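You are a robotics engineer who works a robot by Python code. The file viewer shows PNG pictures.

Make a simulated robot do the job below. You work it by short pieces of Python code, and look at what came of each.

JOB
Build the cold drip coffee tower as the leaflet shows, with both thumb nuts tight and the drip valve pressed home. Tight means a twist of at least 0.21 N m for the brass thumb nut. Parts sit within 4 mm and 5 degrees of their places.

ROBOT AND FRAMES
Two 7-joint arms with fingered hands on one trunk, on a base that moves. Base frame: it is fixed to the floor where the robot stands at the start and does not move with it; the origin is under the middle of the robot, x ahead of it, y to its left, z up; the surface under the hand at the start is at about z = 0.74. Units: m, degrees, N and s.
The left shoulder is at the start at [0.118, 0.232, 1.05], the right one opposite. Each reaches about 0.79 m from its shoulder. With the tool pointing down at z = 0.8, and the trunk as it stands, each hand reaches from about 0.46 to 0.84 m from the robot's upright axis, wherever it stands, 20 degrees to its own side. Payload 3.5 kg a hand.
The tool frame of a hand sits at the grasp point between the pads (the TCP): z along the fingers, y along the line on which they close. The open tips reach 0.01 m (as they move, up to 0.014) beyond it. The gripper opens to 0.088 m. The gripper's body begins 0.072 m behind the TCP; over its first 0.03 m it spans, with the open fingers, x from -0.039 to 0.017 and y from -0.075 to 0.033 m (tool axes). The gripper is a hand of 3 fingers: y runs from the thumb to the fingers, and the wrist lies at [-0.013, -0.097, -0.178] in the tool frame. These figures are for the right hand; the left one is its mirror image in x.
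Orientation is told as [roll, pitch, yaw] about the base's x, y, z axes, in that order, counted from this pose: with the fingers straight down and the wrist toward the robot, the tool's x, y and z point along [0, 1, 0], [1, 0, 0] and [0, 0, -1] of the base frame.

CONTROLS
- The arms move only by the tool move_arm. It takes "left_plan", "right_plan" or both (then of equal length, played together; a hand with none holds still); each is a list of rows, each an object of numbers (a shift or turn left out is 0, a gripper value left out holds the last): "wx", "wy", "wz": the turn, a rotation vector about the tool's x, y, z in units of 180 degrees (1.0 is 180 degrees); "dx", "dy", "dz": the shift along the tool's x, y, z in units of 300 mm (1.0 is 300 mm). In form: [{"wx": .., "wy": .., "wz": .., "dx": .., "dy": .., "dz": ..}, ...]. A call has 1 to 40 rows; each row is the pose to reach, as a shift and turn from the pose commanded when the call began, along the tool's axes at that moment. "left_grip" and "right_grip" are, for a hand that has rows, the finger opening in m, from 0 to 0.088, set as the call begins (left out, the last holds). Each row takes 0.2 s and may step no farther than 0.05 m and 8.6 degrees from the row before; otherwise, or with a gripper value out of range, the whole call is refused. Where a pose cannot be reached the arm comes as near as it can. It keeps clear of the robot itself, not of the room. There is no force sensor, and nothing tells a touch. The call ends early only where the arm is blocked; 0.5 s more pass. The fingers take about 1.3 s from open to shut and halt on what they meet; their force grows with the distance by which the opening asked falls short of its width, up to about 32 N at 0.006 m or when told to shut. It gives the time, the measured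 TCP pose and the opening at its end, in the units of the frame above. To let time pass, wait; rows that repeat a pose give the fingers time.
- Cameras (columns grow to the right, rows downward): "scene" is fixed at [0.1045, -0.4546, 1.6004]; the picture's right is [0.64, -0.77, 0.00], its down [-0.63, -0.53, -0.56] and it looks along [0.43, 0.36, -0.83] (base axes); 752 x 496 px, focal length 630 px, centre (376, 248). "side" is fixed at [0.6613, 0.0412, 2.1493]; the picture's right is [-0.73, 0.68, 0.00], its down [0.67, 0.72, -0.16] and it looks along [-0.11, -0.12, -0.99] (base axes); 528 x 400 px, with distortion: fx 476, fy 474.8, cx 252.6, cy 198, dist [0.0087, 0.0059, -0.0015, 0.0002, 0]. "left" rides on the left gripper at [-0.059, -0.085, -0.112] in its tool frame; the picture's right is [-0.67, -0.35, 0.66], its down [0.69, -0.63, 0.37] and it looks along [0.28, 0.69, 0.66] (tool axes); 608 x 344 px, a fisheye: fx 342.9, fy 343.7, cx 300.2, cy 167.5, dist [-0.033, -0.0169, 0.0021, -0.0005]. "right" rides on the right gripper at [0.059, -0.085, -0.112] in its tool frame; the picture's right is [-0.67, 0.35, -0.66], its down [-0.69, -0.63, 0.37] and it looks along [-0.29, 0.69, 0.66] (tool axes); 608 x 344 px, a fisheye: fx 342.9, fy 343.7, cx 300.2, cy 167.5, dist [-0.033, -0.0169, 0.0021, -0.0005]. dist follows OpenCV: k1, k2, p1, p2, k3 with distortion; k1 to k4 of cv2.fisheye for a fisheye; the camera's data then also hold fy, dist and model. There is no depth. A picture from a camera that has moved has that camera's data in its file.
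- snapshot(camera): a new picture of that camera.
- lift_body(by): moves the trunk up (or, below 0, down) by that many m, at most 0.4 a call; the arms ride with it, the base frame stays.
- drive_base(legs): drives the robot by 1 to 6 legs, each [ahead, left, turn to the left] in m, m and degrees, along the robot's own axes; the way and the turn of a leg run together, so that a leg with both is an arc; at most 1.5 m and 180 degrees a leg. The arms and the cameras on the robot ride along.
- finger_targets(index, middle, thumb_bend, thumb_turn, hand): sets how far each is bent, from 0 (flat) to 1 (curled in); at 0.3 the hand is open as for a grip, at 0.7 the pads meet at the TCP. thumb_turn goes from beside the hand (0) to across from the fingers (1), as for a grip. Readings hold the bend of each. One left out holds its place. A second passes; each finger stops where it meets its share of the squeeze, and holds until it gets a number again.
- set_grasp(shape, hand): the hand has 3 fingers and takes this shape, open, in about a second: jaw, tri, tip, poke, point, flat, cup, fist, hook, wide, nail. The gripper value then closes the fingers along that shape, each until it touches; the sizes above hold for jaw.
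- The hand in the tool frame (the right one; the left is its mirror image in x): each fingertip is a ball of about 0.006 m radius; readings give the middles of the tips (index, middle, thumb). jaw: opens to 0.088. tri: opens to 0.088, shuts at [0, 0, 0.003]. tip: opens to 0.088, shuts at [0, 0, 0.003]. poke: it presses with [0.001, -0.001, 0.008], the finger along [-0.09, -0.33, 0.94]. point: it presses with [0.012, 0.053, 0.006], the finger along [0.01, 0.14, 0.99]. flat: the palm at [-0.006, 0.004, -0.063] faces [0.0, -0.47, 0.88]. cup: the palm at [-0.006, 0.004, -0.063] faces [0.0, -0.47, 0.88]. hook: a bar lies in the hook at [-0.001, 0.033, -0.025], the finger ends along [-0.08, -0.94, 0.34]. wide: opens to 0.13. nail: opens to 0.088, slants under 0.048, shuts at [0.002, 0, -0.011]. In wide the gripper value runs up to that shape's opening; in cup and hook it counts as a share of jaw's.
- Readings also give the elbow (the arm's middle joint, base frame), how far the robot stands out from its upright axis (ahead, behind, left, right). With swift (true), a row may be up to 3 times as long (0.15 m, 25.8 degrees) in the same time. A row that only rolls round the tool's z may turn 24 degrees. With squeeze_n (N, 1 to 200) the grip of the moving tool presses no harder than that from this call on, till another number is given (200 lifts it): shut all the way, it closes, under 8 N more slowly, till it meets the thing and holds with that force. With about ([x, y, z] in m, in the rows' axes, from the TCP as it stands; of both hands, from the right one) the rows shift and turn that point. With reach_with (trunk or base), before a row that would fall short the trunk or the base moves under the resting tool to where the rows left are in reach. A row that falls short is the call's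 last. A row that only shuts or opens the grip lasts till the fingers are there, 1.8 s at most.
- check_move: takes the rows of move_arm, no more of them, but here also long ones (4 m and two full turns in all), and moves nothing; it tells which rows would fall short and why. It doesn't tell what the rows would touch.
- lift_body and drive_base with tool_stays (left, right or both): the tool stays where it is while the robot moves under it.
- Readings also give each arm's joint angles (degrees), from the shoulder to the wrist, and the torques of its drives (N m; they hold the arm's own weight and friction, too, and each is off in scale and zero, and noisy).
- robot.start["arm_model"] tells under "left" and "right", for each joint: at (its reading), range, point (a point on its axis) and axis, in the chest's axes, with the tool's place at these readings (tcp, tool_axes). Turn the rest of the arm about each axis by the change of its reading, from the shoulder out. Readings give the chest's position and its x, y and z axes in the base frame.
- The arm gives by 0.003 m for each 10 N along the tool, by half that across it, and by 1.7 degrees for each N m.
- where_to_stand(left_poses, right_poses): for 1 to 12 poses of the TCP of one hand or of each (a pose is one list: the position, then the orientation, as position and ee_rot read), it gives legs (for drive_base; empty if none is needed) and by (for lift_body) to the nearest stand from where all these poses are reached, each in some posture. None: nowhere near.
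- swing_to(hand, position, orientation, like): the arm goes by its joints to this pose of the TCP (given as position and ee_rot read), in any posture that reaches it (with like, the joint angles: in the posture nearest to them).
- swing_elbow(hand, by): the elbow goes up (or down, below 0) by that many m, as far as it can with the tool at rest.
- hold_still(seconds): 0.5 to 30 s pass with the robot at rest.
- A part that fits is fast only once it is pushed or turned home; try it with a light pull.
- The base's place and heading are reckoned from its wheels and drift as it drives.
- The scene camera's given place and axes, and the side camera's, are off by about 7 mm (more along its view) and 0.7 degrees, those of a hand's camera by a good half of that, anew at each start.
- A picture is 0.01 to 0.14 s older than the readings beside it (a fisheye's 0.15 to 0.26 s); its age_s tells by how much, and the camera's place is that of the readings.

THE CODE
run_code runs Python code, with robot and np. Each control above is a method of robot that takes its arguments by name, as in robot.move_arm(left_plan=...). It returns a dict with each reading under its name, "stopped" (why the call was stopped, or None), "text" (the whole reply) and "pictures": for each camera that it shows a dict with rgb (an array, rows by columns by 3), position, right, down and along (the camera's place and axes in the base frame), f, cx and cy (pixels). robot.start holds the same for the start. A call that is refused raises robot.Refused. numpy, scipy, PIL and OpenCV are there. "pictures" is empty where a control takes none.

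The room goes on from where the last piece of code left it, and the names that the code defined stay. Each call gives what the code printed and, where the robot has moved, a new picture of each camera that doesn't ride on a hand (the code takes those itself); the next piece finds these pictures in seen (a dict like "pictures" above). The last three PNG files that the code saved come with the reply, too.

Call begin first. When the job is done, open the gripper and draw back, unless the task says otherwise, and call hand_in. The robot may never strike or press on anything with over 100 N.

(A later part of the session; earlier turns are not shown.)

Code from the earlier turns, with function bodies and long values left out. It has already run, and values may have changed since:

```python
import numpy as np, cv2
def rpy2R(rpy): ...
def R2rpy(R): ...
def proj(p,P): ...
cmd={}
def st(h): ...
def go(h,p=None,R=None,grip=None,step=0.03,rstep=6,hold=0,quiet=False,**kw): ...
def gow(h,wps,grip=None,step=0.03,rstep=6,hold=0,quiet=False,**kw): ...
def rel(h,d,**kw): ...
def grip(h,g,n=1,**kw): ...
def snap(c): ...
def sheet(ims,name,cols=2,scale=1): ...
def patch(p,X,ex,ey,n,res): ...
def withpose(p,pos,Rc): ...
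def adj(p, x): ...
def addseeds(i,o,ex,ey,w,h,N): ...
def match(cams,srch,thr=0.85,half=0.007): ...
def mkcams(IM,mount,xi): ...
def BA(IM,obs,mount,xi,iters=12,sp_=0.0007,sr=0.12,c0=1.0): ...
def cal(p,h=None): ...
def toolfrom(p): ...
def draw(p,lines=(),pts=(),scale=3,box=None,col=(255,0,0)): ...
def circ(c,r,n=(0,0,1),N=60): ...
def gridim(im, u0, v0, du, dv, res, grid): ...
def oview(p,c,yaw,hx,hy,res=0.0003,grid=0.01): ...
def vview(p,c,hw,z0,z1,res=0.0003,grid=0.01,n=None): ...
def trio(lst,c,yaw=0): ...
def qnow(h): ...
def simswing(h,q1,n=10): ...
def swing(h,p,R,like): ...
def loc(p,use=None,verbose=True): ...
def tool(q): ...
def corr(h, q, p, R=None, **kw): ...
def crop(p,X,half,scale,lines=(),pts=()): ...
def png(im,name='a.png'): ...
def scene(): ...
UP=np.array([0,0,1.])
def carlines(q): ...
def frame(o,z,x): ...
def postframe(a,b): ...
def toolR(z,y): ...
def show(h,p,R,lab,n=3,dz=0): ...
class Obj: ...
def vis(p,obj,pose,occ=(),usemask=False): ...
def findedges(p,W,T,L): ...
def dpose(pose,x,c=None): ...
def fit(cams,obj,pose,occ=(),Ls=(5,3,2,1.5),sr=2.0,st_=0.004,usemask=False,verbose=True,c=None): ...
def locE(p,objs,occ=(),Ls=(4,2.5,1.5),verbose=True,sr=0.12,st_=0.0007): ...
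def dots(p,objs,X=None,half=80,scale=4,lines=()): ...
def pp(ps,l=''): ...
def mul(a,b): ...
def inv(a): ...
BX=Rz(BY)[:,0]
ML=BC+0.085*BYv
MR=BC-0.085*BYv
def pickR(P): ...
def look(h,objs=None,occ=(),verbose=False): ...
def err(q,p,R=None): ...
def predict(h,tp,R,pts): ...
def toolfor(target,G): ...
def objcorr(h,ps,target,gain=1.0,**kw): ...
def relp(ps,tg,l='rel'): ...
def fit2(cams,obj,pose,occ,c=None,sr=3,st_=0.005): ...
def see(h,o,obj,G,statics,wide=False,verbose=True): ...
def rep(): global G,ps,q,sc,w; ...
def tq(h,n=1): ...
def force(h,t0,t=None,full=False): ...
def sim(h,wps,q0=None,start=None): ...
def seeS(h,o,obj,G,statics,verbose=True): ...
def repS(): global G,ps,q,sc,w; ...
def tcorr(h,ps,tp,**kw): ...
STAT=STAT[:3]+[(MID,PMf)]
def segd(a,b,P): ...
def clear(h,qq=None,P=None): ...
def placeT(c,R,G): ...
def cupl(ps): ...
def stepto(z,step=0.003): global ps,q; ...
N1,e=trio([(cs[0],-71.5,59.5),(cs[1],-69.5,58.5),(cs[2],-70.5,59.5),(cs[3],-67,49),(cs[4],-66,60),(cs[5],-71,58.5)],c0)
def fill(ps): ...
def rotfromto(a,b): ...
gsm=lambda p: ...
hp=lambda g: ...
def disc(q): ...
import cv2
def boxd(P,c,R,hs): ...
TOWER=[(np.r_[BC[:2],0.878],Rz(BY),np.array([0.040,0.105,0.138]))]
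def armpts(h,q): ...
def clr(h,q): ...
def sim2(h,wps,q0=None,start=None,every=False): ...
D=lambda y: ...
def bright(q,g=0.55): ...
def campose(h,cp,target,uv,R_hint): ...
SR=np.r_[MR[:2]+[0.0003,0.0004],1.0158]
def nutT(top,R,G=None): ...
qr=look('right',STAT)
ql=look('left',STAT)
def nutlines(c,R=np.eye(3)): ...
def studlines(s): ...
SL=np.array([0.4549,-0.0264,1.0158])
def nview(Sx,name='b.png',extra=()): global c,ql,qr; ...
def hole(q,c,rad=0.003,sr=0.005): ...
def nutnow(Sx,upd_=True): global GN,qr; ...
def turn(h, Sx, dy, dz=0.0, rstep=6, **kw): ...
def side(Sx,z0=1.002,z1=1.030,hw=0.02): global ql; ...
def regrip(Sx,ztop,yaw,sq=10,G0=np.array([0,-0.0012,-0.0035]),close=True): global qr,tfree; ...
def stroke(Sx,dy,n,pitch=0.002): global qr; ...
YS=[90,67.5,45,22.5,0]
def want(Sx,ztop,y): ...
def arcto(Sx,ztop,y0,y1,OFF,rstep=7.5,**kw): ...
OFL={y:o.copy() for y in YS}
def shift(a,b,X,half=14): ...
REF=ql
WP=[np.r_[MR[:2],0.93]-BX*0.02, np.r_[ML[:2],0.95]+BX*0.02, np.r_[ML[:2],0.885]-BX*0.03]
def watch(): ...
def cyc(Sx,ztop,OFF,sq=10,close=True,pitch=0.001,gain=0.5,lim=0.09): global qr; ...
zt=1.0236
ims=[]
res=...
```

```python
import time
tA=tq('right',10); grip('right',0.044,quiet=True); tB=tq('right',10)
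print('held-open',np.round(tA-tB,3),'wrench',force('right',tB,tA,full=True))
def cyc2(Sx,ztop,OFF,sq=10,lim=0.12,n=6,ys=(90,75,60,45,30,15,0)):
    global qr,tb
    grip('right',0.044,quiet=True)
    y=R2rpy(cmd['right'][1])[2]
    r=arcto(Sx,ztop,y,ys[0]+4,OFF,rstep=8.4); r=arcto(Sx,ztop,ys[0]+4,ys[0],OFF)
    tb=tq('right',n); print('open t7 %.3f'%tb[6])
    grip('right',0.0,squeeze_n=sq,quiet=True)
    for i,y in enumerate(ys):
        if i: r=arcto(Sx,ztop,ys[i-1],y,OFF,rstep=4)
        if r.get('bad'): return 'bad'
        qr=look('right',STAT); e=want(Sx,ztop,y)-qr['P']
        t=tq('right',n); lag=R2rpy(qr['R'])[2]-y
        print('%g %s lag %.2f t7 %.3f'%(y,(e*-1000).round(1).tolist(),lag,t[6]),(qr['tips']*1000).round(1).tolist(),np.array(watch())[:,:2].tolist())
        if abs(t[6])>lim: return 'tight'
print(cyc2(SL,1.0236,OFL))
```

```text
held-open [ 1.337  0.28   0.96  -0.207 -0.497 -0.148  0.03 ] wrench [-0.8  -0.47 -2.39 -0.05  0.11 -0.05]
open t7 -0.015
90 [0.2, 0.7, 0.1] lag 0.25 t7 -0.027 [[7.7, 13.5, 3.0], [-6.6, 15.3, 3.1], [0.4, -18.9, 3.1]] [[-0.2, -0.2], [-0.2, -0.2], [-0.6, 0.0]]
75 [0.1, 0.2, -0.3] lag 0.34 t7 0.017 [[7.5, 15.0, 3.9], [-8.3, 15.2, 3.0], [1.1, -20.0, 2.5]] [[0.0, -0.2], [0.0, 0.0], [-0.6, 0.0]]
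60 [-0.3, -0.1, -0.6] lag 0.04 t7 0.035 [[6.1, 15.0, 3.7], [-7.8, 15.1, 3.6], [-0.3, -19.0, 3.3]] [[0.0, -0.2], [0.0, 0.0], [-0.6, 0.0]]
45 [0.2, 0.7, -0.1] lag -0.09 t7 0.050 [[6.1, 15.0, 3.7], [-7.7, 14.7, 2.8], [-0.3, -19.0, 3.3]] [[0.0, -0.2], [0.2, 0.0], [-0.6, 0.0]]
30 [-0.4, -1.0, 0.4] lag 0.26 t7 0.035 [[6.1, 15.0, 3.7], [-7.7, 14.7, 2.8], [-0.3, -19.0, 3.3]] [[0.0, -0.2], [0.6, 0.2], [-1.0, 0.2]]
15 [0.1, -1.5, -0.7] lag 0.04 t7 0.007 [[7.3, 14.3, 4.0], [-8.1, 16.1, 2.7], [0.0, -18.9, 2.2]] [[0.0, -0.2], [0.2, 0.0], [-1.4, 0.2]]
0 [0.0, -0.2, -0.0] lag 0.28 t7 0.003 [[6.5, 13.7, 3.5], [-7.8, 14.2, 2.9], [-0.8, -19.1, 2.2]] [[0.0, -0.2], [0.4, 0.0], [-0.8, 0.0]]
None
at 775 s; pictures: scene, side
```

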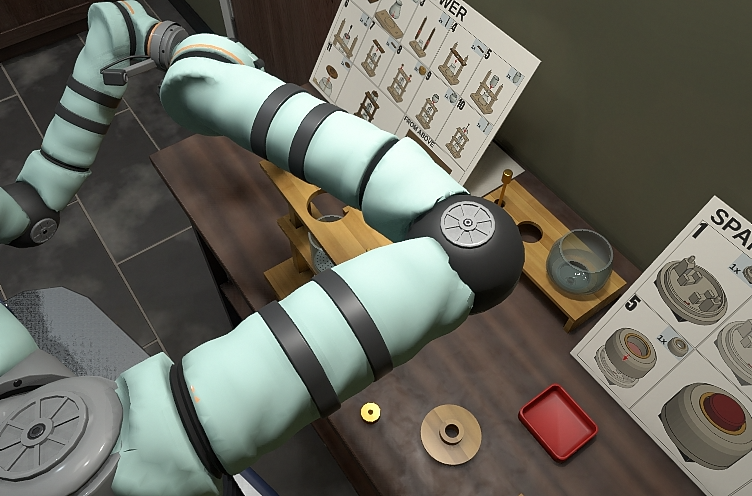

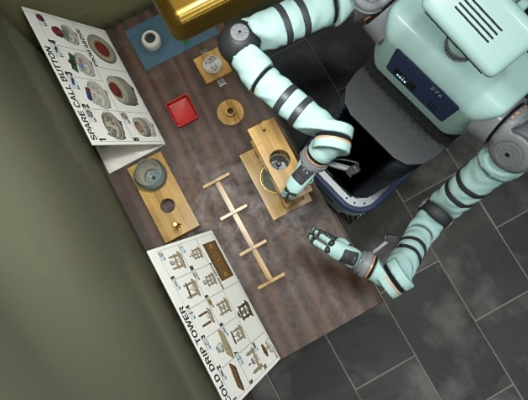

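```python
def polar(q,c,r0=0.009,r1=0.017):
    th=np.radians(np.arange(0,360,0.5)); rr=np.arange(r0,r1,0.00005)
    P=c+np.stack([np.outer(rr,np.cos(th)),np.outer(rr,np.sin(th)),np.zeros((len(rr),len(th)))],-1)
    uv=proj(q,P).astype(np.float32); im=cv2.remap(bright(q)['rgb'],uv[...,0],uv[...,1],cv2.INTER_CUBIC)
    im=cv2.resize(im,None,fx=2,fy=1)
    for a in range(0,360,30): cv2.line(im,(a*4,0),(a*4,12),(255,0,0),1); cv2.putText(im,str(a),(a*4+2,12),0,0.4,(255,255,0),1)
    return im
grip('right',0.044,quiet=True)
arcto(SL,1.0236,0,49,OFL,rstep=8.4); arcto(SL,1.0236,49,45,OFL)
QS=[look('right',STAT)]
grip('right',0.0,squeeze_n=10,quiet=True)
for y in (45,37.5,30,22.5):
    if y<45: r=arcto(SL,1.0236,y+7.5,y,OFL,rstep=8); print(r['right_joint torques'])
    QS.append(look('right',STAT))
ims=[]
for q in QS:
    hc,s_=hole(q,np.r_[SL[:2],1.0225]); print(((hc-SL)*1000).round(1),s_); ims.append(polar(q,hc-UP*0.0003))
png(np.vstack(ims),'b.png')
sheet([oview(bright(q),np.r_[SL[:2],1.0225],0,0.018,0.018,res=0.00008,grid=1) for q in QS],'a.png',cols=3)
```

```text
[13.85, 3.03, 5.88, 1.14, -0.54, 0.05, 0.01]
[13.23, 2.9, 6.05, 1.39, -0.76, 0.01, 0.01]
[13.92, 3.59, 5.86, 0.52, -0.67, -0.14, -0.02]
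[ 0.4 -0.1  6.7] 1.1645521
[0.5 0.6 6.7] 1.1026976
[2.1 0.2 6.7] 1.0614169
[ 2.  -0.3  6.7] 1.1200074
[ 1.5 -1.5  6.7] 1.2288389
at 786 s; pictures: scene, side, b.png, a.png
```

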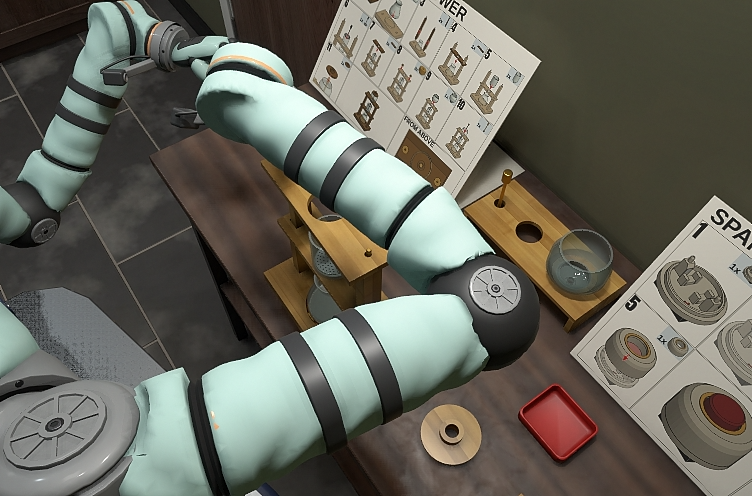

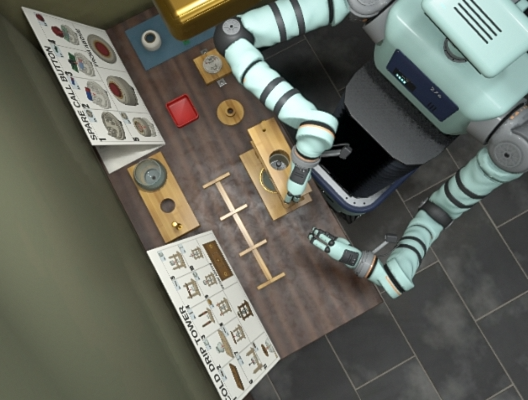

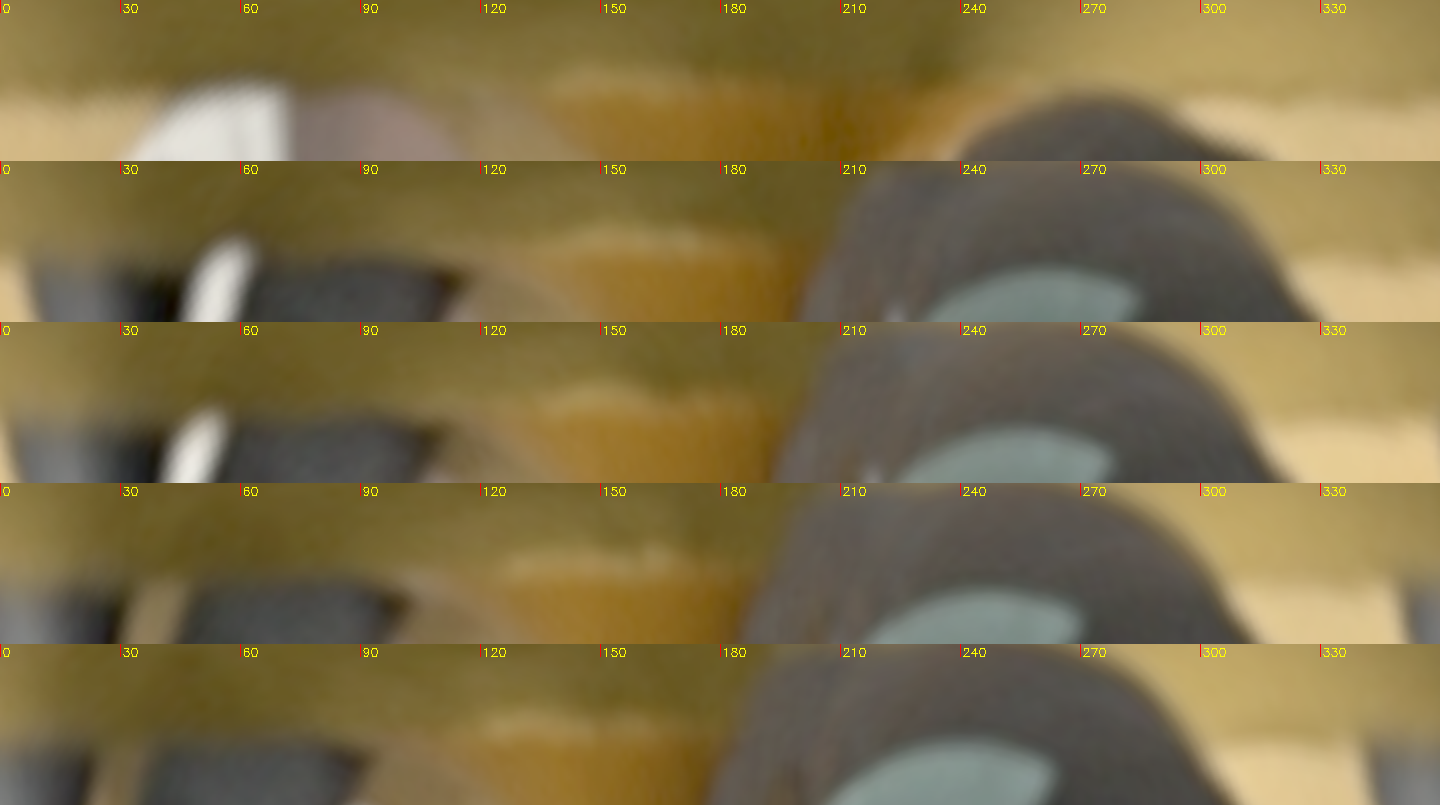

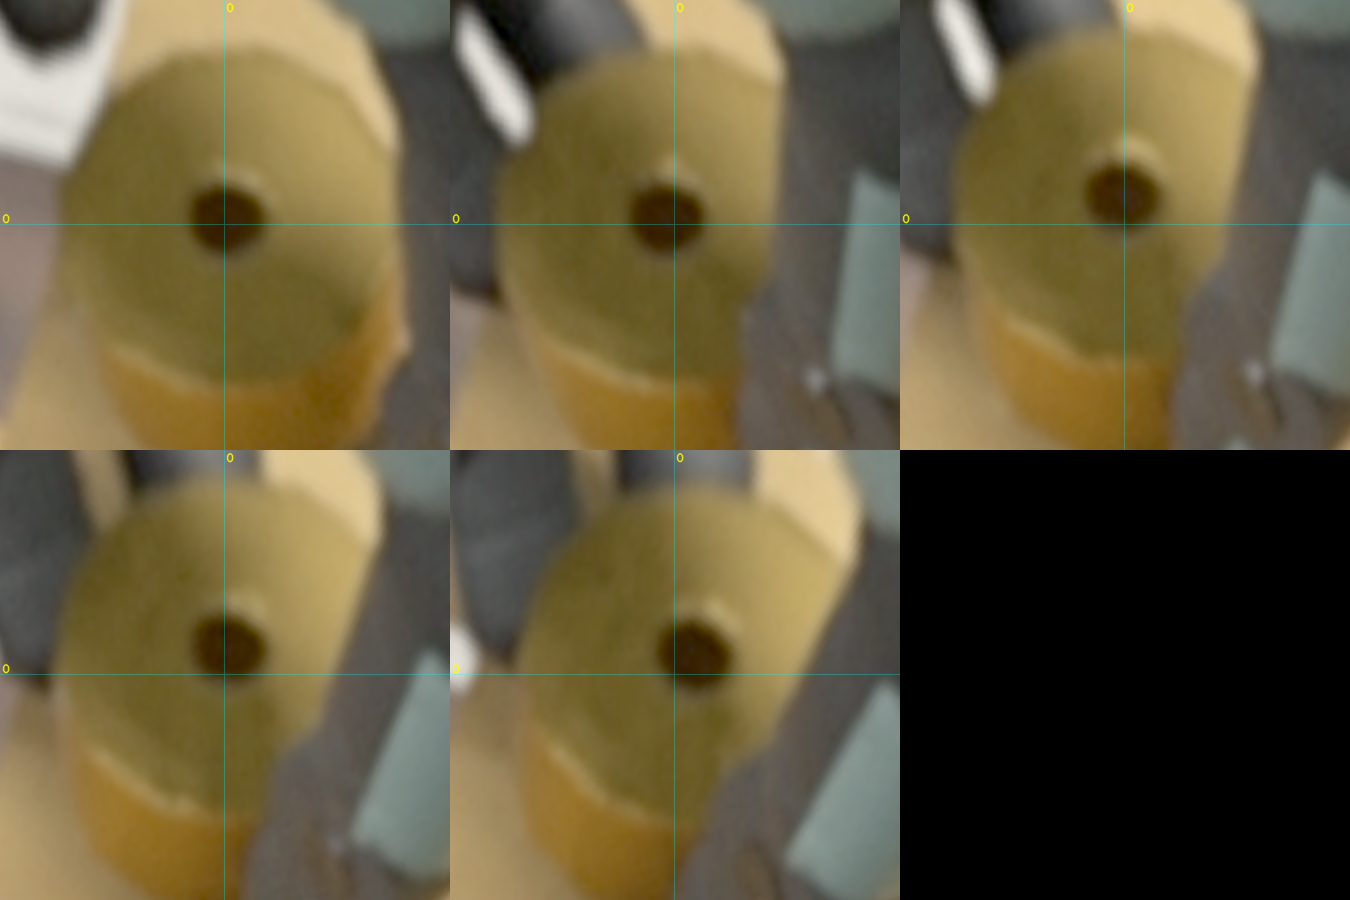

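```python
grip('right',0.044,quiet=True)
im=side(SL); QN=[ql]
im2=vview(bright(ql),np.r_[SL[:2],0],0.045,0.96,1.03,res=0.00012,grid=0.01)
sheet([im,im2],'b.png',cols=2)
png(dots(ql,STAT,scale=2),'a.png')
```

```text
at 788 s; pictures: scene, side, b.png, a.png
```

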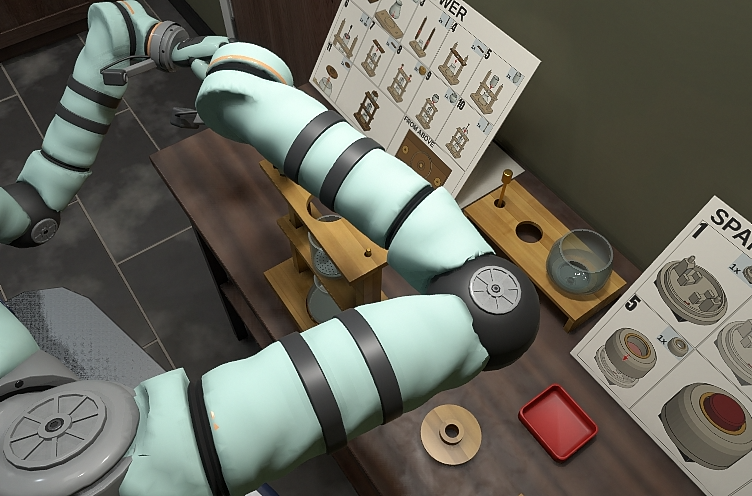

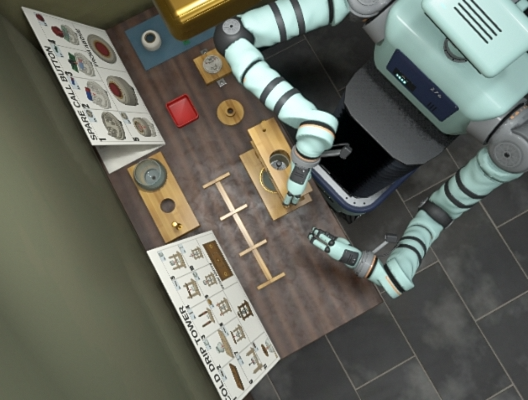

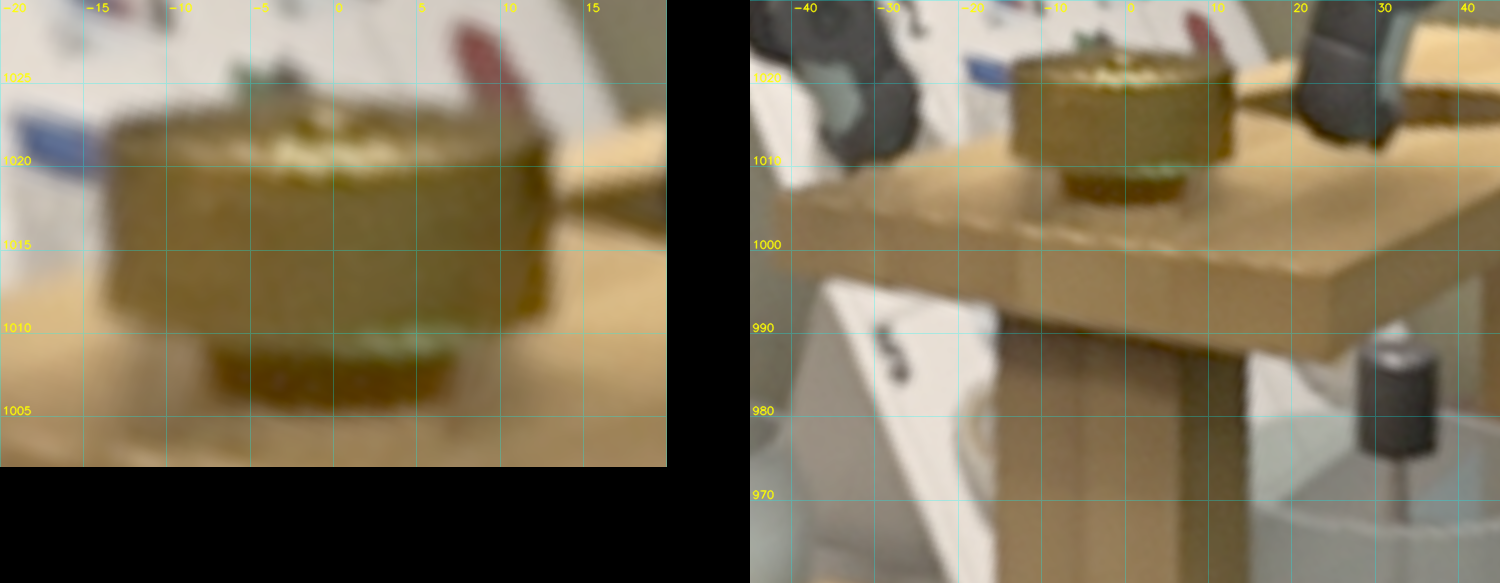

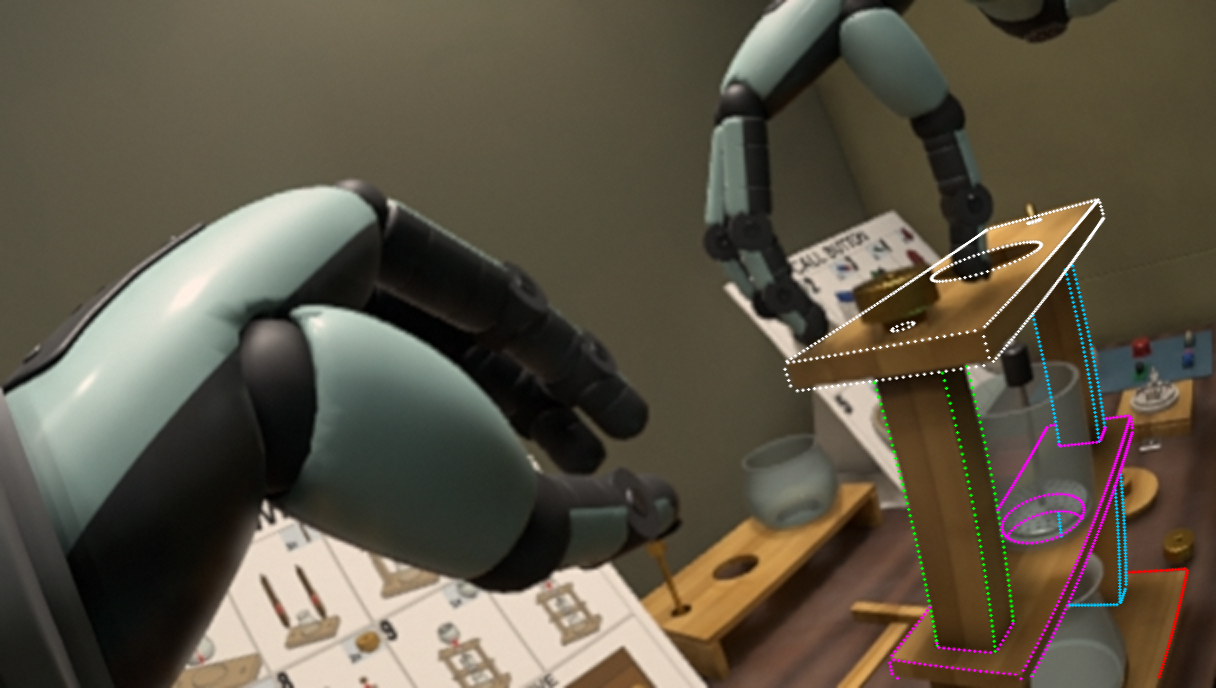

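```python
zt=1.0232; ims=[]
for k in range(2):
    res=cyc2(SL,zt,OFL,lim=0.1,n=3,ys=(90,67.5,45,22.5,0)); ims.append(side(SL))
    if res: break
print(res); sheet(ims,'b.png',cols=2); st('right')
```

```text
open t7 -0.020
90 [0.7, -0.4, -0.5] lag 0.10 t7 -0.013 [[7.7, 14.2, 3.4], [-8.8, 14.5, 2.4], [0.5, -19.3, 3.0]] [[0.0, -0.2], [0.2, 0.0], [-0.6, 0.0]]
67.5 [0.1, -0.1, -0.0] lag 0.29 t7 0.043 [[6.6, 15.3, 4.0], [-8.8, 14.5, 2.4], [0.5, -19.3, 3.0]] [[0.0, -0.4], [0.4, 0.2], [-0.8, 0.2]]
45 [-0.3, 0.3, 0.5] lag 0.19 t7 0.090 [[6.8, 14.1, 4.2], [-6.7, 14.6, 3.4], [-0.7, -18.4, 3.4]] [[0.4, -0.4], [0.4, 0.0], [-0.4, -0.2]]
22.5 [0.1, 0.4, -0.3] lag 0.40 t7 0.107 [[8.2, 14.2, 4.2], [-6.7, 14.6, 3.4], [-0.3, -18.4, 3.3]] [[0.0, -0.2], [0.0, 0.0], [-1.0, 0.0]]
tight
right t 807.6 pos [ 0.4571 -0.0262  1.0196] rpy [0.0, 0.1, 22.8] gap 0.0179 err mm [ 1.   2.1 -2. ] deg [-0.   0.1  0.3]
   q [85.3, 47.2, -62.9, 120.8, 87.8, -98.7, 98.8] tq [13.88, 3.35, 5.95, 0.76, -0.64, -0.01, 0.15] bend [0.62, 0.62, 0.6, 1.0] elbow [0.3444, -0.363, 1.1671]
at 808 s; pictures: scene, side, b.png
```

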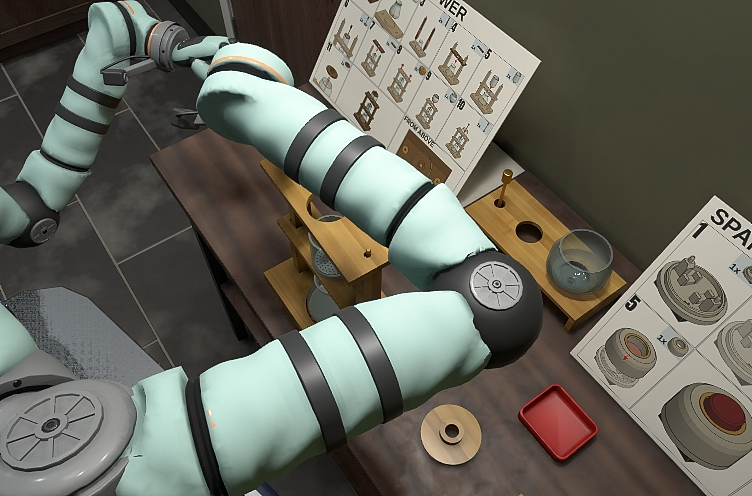

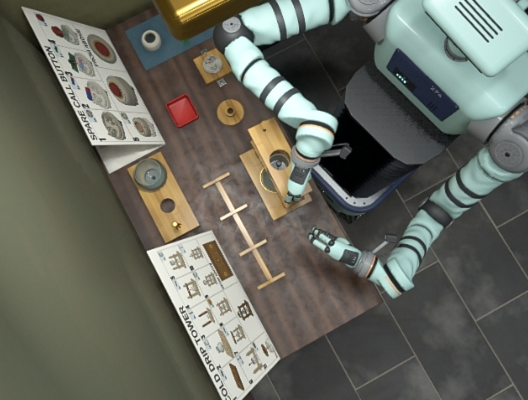

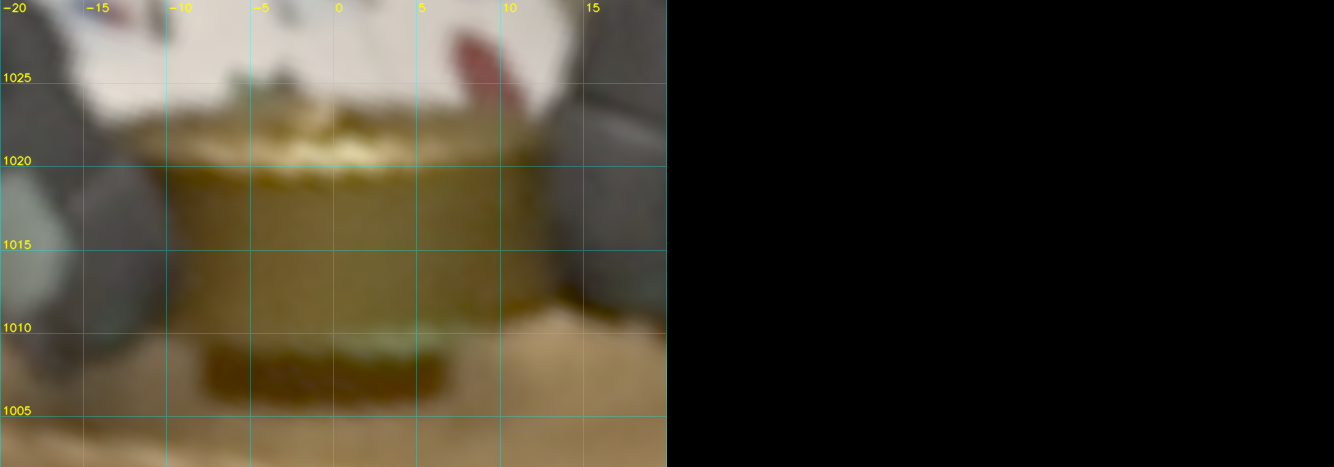

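```python
res=cyc2(SL,zt,OFL,sq=20,lim=0.235,n=5,ys=(90,78,66,54,42,30,18,6))
print(res); st('right')
```

```text
open t7 -0.014
90 [1.1, -0.2, 0.3] lag -0.01 t7 0.022 [[7.1, 15.0, 2.9], [-7.6, 13.8, 2.1], [-0.1, -19.3, 3.3]] [[0.2, -0.2], [0.4, 0.0], [-0.2, 0.0]]
78 [-0.2, 0.1, 0.4] lag 0.40 t7 0.082 [[7.8, 12.5, 3.6], [-7.1, 14.3, 2.9], [-1.1, -18.0, 1.8]] [[1.0, 0.0], [1.0, 0.2], [0.4, -0.2]]
66 [-0.1, -0.7, 1.5] lag 0.56 t7 0.132 [[7.5, 13.7, 3.3], [-7.1, 14.3, 2.9], [-0.1, -18.4, 2.3]] [[0.8, -0.2], [0.8, 0.2], [0.0, -0.4]]
54 [0.1, 0.2, 0.8] lag 0.34 t7 0.160 [[7.5, 13.7, 3.3], [-7.1, 14.3, 2.9], [-0.1, -18.4, 2.3]] [[1.2, -0.2], [0.6, 0.2], [0.2, 0.0]]
42 [-0.4, 1.2, 0.2] lag 0.40 t7 0.164 [[7.0, 14.0, 3.7], [-7.0, 13.9, 4.2], [-2.4, -18.7, 1.4]] [[1.2, 0.0], [0.2, 0.0], [-0.2, 0.0]]
30 [-0.1, 1.0, 0.3] lag 0.34 t7 0.164 [[6.3, 13.6, 2.8], [-6.9, 14.3, 3.5], [-0.8, -17.9, 3.0]] [[1.0, 0.0], [0.2, 0.0], [-0.2, -0.2]]
18 [-0.0, 0.3, 0.6] lag 0.62 t7 0.148 [[6.2, 14.6, 3.1], [-7.9, 13.8, 3.3], [-0.8, -17.9, 3.0]] [[0.8, -0.2], [0.4, 0.0], [-0.8, -0.2]]
6 [0.3, 1.1, 0.4] lag 0.85 t7 0.152 [[6.2, 14.6, 3.1], [-7.9, 13.8, 3.3], [-0.8, -17.9, 3.0]] [[0.8, -0.2], [0.2, 0.0], [-1.0, -0.2]]
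None
right t 847.0 pos [ 0.4575 -0.026   1.021 ] rpy [0.0, -0.1, 6.8] gap 0.017 err mm [ 1.7  2.5 -0. ] deg [ 0.  -0.1  0.8]
   q [92.8, 44.9, -70.2, 120.3, 91.9, -108.0, 122.9] tq [12.3, 4.35, 4.8, 0.46, -0.12, -0.51, 0.17] bend [0.63, 0.63, 0.6, 1.0] elbow [0.3526, -0.3383, 1.1992]
at 847 s; pictures: scene, side
```

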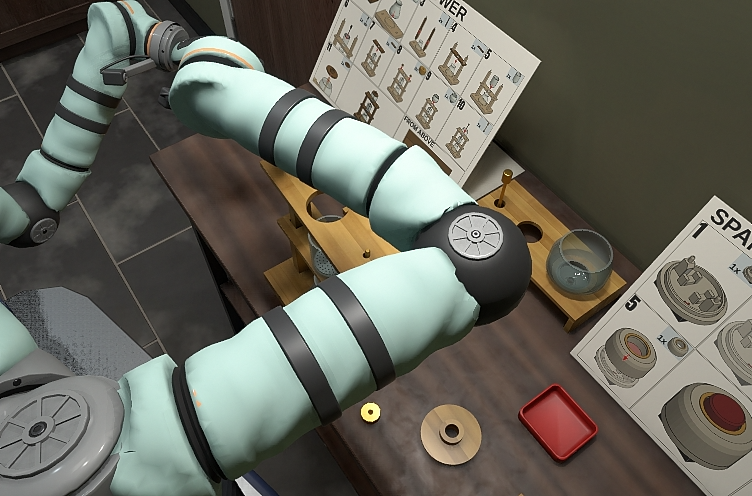

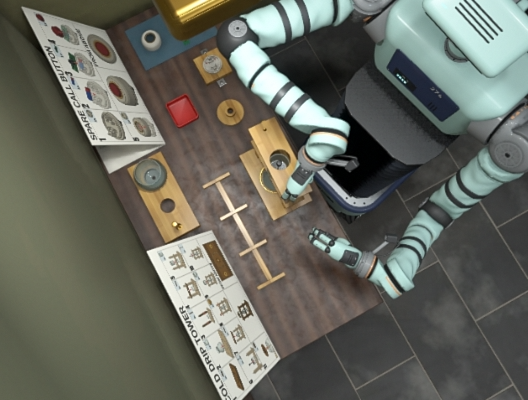

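```python
QS=[look('right',STAT)]
r=arcto(SL,zt,6,-2,OFL,rstep=4); QS.append(look('right',STAT)); print(r['right_joint torques'])
r=arcto(SL,zt,-2,-10,OFL,rstep=4); QS.append(look('right',STAT)); print(r['right_joint torques'])
tA=tq('right',10); y1=R2rpy(QS[-1]['R'])[2]
grip('right',0.044,quiet=True); tB=tq('right',10); QS.append(look('right',STAT))
print('held-open',np.round(tA-tB,3),'wrench',force('right',tB,tA,full=True),'yaw spring',y1-R2rpy(QS[-1]['R'])[2])
ims=[]
for q in QS:
    hc,s_=hole(q,np.r_[SL[:2],1.0225]); print(((hc-SL)*1000).round(1),s_); ims.append(polar(q,hc-UP*0.0003))
png(np.vstack(ims),'b.png')
```

```text
[12.7, 3.5, 4.36, 0.57, 0.08, -0.56, 0.2]
[12.94, 4.17, 4.5, 0.41, 0.2, -0.66, 0.16]
held-open [-0.793  1.028 -0.717 -0.01   0.598 -0.213  0.196] wrench [ 2.32  3.11 -0.42  0.13 -0.07  0.5 ] yaw spring 0.9744637997572507
[ 0.5 -0.1  6.7] 1.1856658
[ 0.4 -0.4  6.7] 1.0812097
[ 0.4 -1.4  6.7] 1.0539058
[0.3 0.6 6.7] 0.9667384
at 862 s; pictures: scene, side, b.png
```

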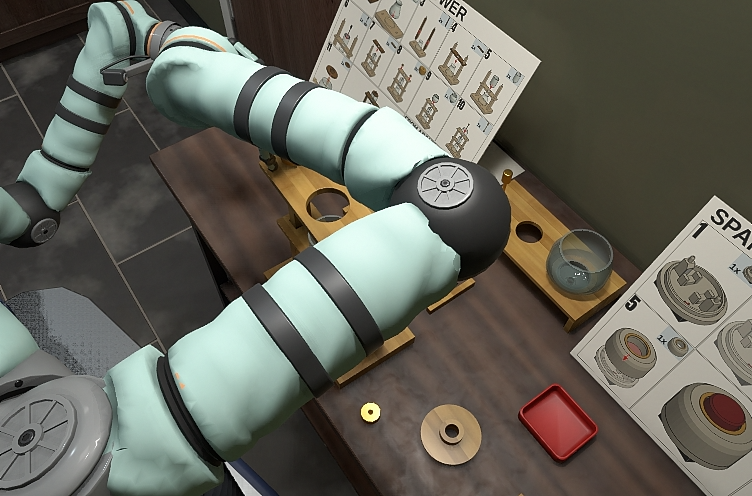

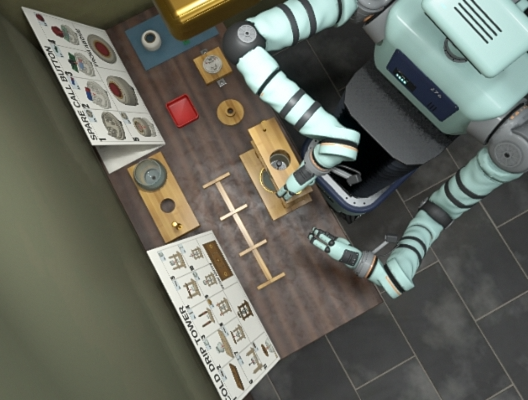

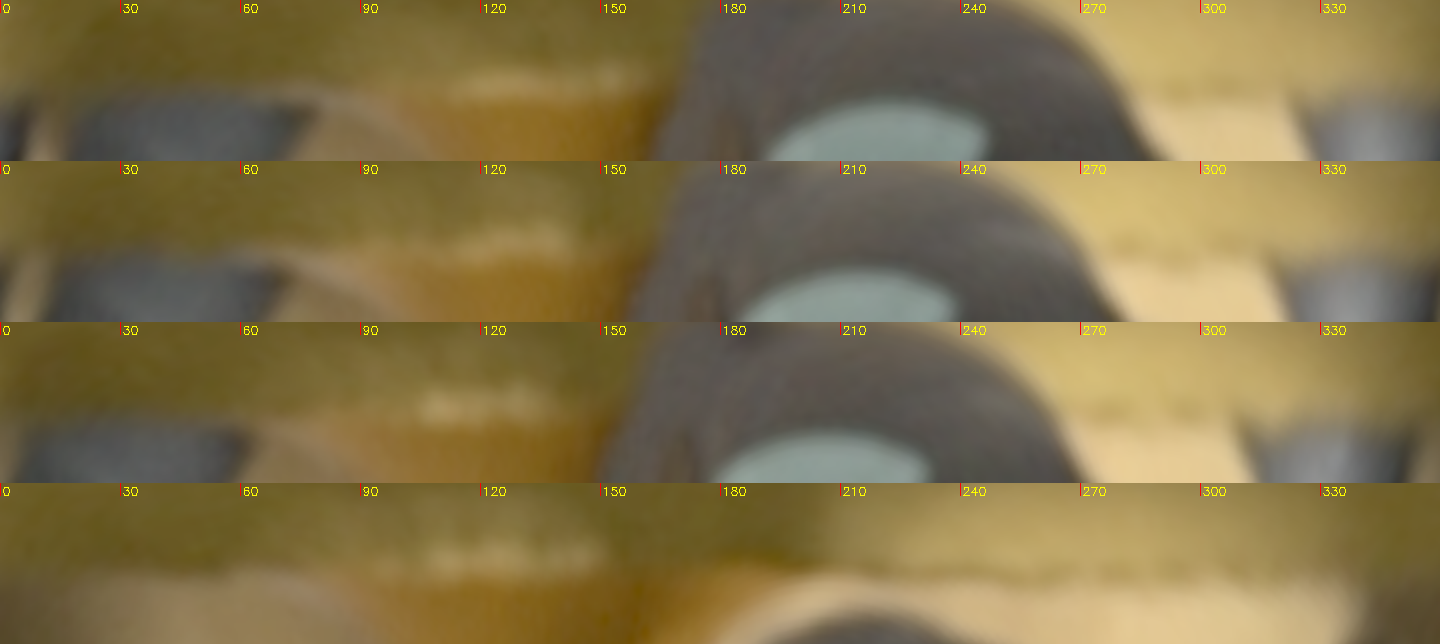

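```python
gow('right',[(np.r_[cmd['right'][0][:2],1.075],None),([0.43,-0.14,1.075],D(45)),(np.r_[MR[:2],1.06],D(45))])
qa=look('right',STAT)
go('right',np.r_[MR[:2],1.06],D(90)); qb=look('right',STAT)
sheet([oview(bright(q),SR,0,0.0125,0.0125,res=0.00004,grid=0.0025) for q in (qa,qb)],'b.png',cols=2)
print(SR,qa['position'],qb['position'])
sim2('right',[([0.37,-0.27,1.06],D(70)),([0.35,-0.28,0.95],D(60)),([0.3414,-0.252,0.85],D(60)),([0.3414,-0.252,0.753],D(60))])
for az in (45,60,105):
  for rr in (0.26,):
    for yaw in (-90,-60):
        cp=SR+np.array([rr*np.cos(np.radians(az)),rr*np.sin(np.radians(az)),0.045])
        p,R=campose('left',cp,SR,(450,150),rpy2R([-25,-20,yaw]))
        print(az,rr,yaw,'dist tcp-stud %.3f'%np.linalg.norm(p-SR),'tcp-tower %.3f'%boxd(p,*TOWER[0])[0],end=' ')
        sim2('left',[(p,R)])
```

```text
right t 865.7 pos [ 0.4082 -0.1897  1.0596] rpy [-0.1, 0.0, 45.1] gap 0.0431 err mm [-1.5  0.4 -0.4] deg [-0.1 -0.1  0.1]
   q [57.3, 80.5, -29.6, 131.8, 111.2, -81.2, 44.3] tq [9.35, 4.8, 4.62, 0.2, -0.23, 0.08, -0.01] bend [0.5, 0.5, 0.5, 1.0] elbow [0.2041, -0.5077, 1.167]
right t 868.3 pos [ 0.4109 -0.1884  1.059 ] rpy [0.0, 0.0, 90.1] gap 0.0431 err mm [ 1.2  1.7 -1. ] deg [0.  0.  0.1]
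   q [58.5, 70.4, -28.4, 114.8, 142.0, -96.3, -4.7] tq [10.73, 5.58, 5.53, 0.98, 0.32, 0.17, 0.0] bend [0.5, 0.5, 0.5, 1.0] elbow [0.2405, -0.4819, 1.1371]
[ 0.41   -0.1897  1.0158] [ 0.3081 -0.2085  1.1725] [ 0.3521 -0.2743  1.1727]
[ 0.37 -0.27  1.06] [ 0.  0. 70.] q [ 28.  94.  -6. 124. 142. -78.  -8.] marg 20 e 0.0001 {'fore': 0.182, 'hand': 0.09, 'cam': 0.151, 'up': 0.246}
[ 0.35 -0.28  0.95] [ 0.  0. 60.] q [  3.  89.  -1. 131. 115. -61.  -7.] marg 13 e 0.0000 {'fore': 0.154, 'hand': 0.067, 'cam': 0.143, 'up': 0.278}
[ 0.341 -0.252  0.85 ] [ 0.  0. 60.] q [  6.  74. -19. 130.  92. -59.  -4.] marg 14 e 0.0000 {'fore': 0.099, 'hand': 0.04, 'cam': 0.123, 'up': 0.281}
[ 0.341 -0.252  0.753] [ 0.  0. 60.] q [  4.  61. -26. 117.  82. -54. -16.] marg 27 e 0.0000 {'fore': 0.098, 'hand': 0.04, 'cam': 0.123, 'up': 0.278}
45 0.26 -90 dist tcp-stud 0.153 tcp-tower 0.082 [ 0.552 -0.133  1.015] [-45. -36. -94.] q [  87.   -2.   70.    3.   58. -121.  -26.] marg 1 e 0.1041 {'fore': 0.068, 'hand': 0.023, 'cam': 0.039, 'up': 0.133}
45 0.26 -60 dist tcp-stud 0.153 tcp-tower 0.077 [ 0.549 -0.127  1.003] [-55. -27. -86.] q [  87.   -2.   68.    2.   58. -119.  -16.] marg 0 e 0.1002 {'fore': 0.07, 'hand': 0.023, 'cam': 0.039, 'up': 0.134}
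60 0.26 -90 dist tcp-stud 0.153 tcp-tower 0.055 [ 0.533 -0.1    1.02 ] [-40. -39. -83.] q [  90.    0.   36.    3.  101. -118.  -31.] marg 1 e 0.0098 {'fore': 0.087, 'hand': 0.041, 'cam': 0.059, 'up': 0.128}
60 0.26 -60 dist tcp-stud 0.153 tcp-tower 0.051 [ 0.53  -0.096  1.009] [-50. -32. -75.] q [  89.    0.   27.    2.  108. -117.  -22.] marg 0 e 0.0081 {'fore': 0.084, 'hand': 0.038, 'cam': 0.059, 'up': 0.132}
105 0.26 -90 dist tcp-stud 0.153 tcp-tower 0.024 [ 0.437 -0.041  1.04 ] [-19. -48. -55.] q [ 28.  -8.  -3. 118.  84. -90.   1.] marg 15 e 0.0000 {'fore': 0.106, 'hand': 0.028, 'cam': 0.088, 'up': 0.237}
105 0.26 -60 dist tcp-stud 0.153 tcp-tower 0.010 [ 0.436 -0.04   1.026] [-34. -42. -43.] q [ 26.  -8.  -3. 118.  83. -89.  10.] marg 15 e 0.0000 {'fore': 0.104, 'hand': 0.018, 'cam': 0.088, 'up': 0.246}
at 869 s; pictures: scene, side, b.png
```

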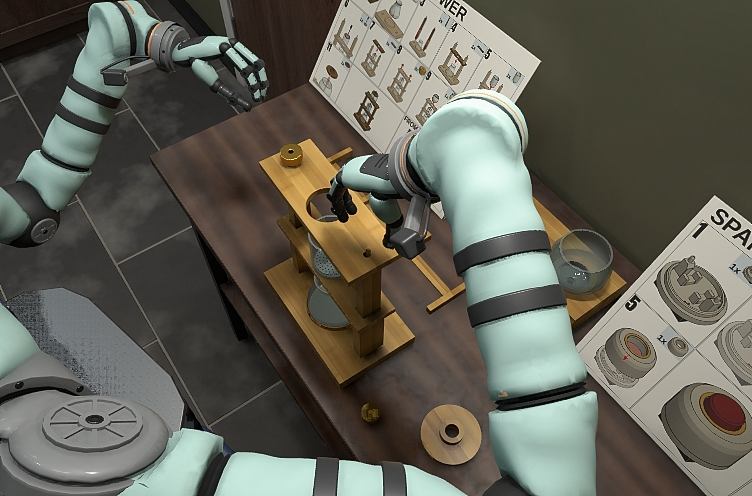

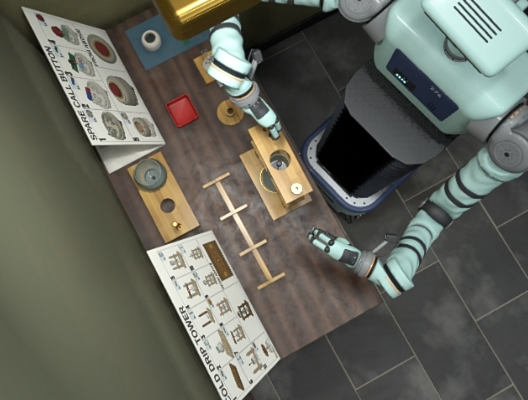

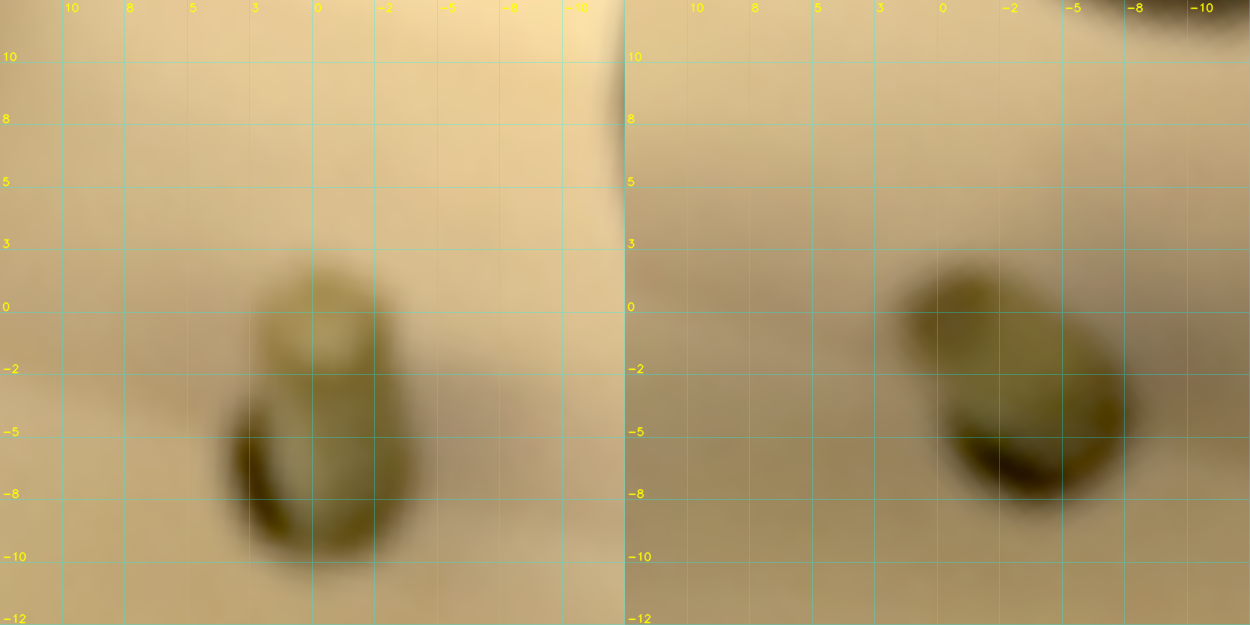

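```python
SR=np.array([0.4097,-0.1901,1.0158])
gow('right',[([0.37,-0.27,1.06],D(70)),([0.35,-0.28,0.95],D(60)),([0.3414,-0.256,0.85],D(60)),([0.3414,-0.254,0.80],D(60))],grip=0.046)
qr=look('right',STAT)
hc,s_=hole(qr,np.r_[N1[:2],0.7555]); print(hc,s_,qr['P'])
sheet([cv2.resize(qr['rgb'],None,fx=1.2,fy=1.2),crop(bright(qr),N1,45,8,lines=[circ(hc,0.0135),circ(hc,0.003),circ(hc-UP*0.012,0.0135)])],'b.png',cols=2)
```

```text
right t 872.6 pos [ 0.3412 -0.2546  0.7989] rpy [0.1, -0.1, 60.1] gap 0.0455 err mm [-0.2 -0.6 -1.1] deg [0.1 0.  0.1]
   q [3.1, 65.3, -20.8, 123.9, 86.9, -59.1, -10.3] tq [4.97, 6.48, 4.45, 3.08, 0.15, 0.18, 0.01] bend [0.49, 0.49, 0.49, 1.0] elbow [0.0724, -0.5099, 1.0223]
[ 0.3419 -0.2523  0.7555] 0.46301764 [ 0.3409 -0.2538  0.8003]
at 873 s; pictures: scene, side, b.png
```

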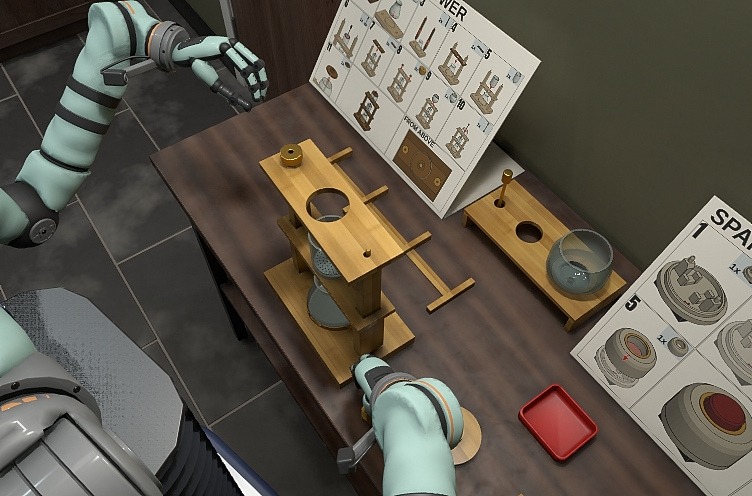

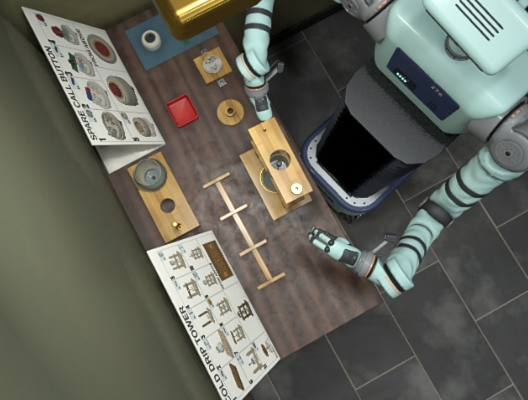

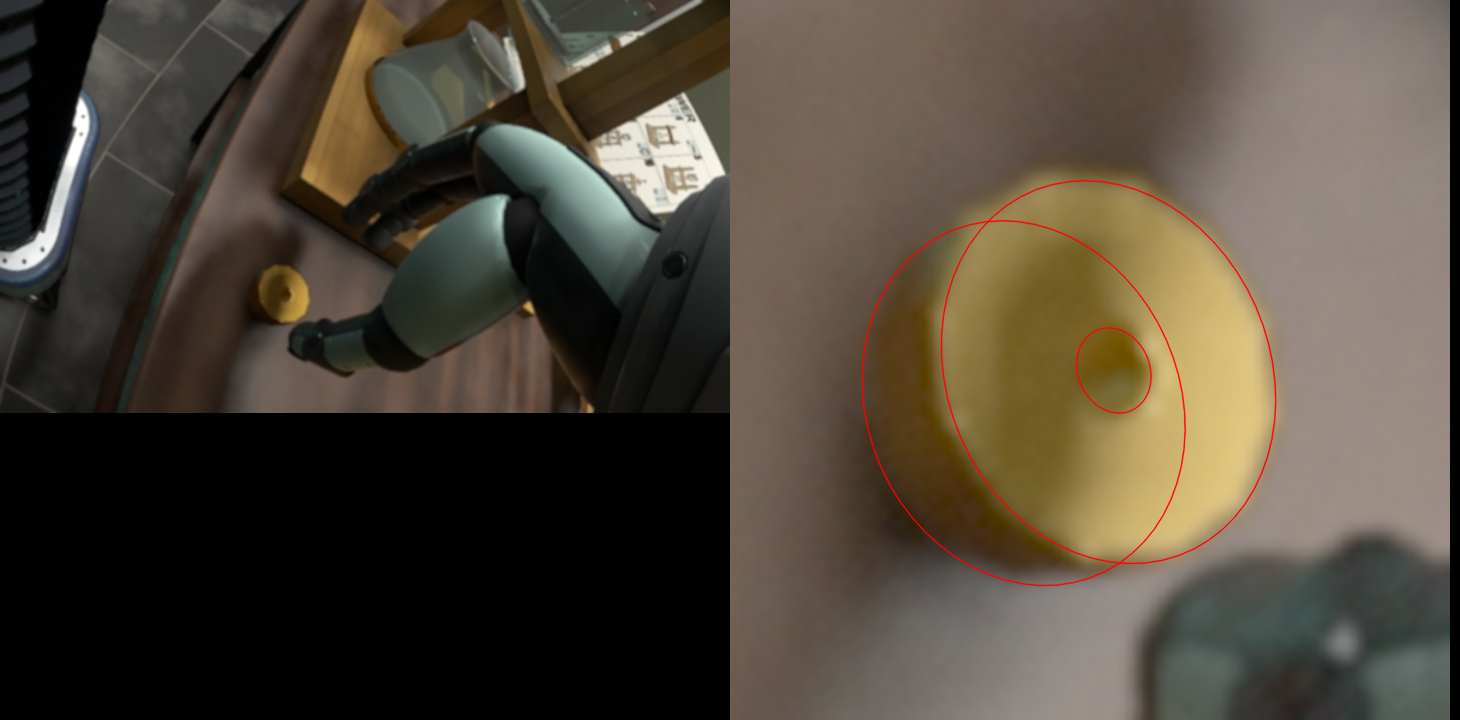

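```python
R6=D(60); tp=np.array([0.3417,-0.2520,0.7555])-R6@np.array([0,-0.0012,-0.0030])
corr('right',qr,tp+UP*0.015,R6,step=0.015,quiet=True)
qr=look('right',STAT); corr('right',qr,tp+UP*0.001,R6,step=0.006,quiet=True)
qr=look('right',STAT); print((qr['P']-tp)*1000)
e=tp-qr['P']
if np.linalg.norm(e)>0.0009:
    rel('right',e*0.8,quiet=True); qr=look('right',STAT); print((qr['P']-tp)*1000)
grip('right',0.0,squeeze_n=10)
qg=look('right',STAT); GN=qg['R'].T@(np.array([0.3417,-0.2520,0.7555])-qg['P']); print(GN,qg['tips'])
rel('right',[0,0,0.03],step=0.008)
qh=look('right',STAT); c=qh['P']+qh['R']@GN; hc,s_=hole(qh,c); print(qh['R'].T@(hc-qh['P']),s_)
def nutlines(c,R=np.eye(3)):
    n=R[:,2]; return [circ(c-n*0.0005,0.0135,n),circ(c,0.003,n),circ(c-n*0.012,0.0135,n)]
sheet([crop(bright(qg),qg['P'],60,6),crop(bright(qh),qh['P'],60,6,lines=nutlines(hc))],'b.png',cols=2)
```

```text
[-0.2007 -0.3847 -0.2057]
right t 877.6 pos [ 0.3429 -0.2523  0.7532] rpy [0.0, 0.5, 60.0] gap 0.0203 err mm [ 1.1  1.9 -0.2] deg [-0.1 -0.   0.2]
   q [3.5, 59.3, -25.2, 117.1, 81.9, -56.8, -15.4] tq [4.82, 5.78, 4.39, 3.51, 0.2, 0.19, 0.02] bend [0.6, 0.61, 0.6, 1.0] elbow [0.0676, -0.4935, 0.9938]
[ 0.     -0.0008 -0.0033] [[ 0.0076  0.0159  0.0028]
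 [-0.008   0.0144  0.0036]
 [ 0.0008 -0.0181  0.0027]]
right t 879.3 pos [ 0.3425 -0.2531  0.7846] rpy [-0.1, 0.5, 60.0] gap 0.02 err mm [0.7 1.1 1.2] deg [-0.2 -0.1  0.2]
   q [3.8, 62.9, -22.4, 121.9, 84.5, -59.5, -10.7] tq [5.25, 6.6, 4.55, 3.23, 0.21, 0.19, 0.0] bend [0.61, 0.62, 0.6, 1.0] elbow [0.0705, -0.5023, 1.0099]
[ 0.0001 -0.0004 -0.0033] 0.22086357
at 880 s; pictures: scene, side, b.png
```

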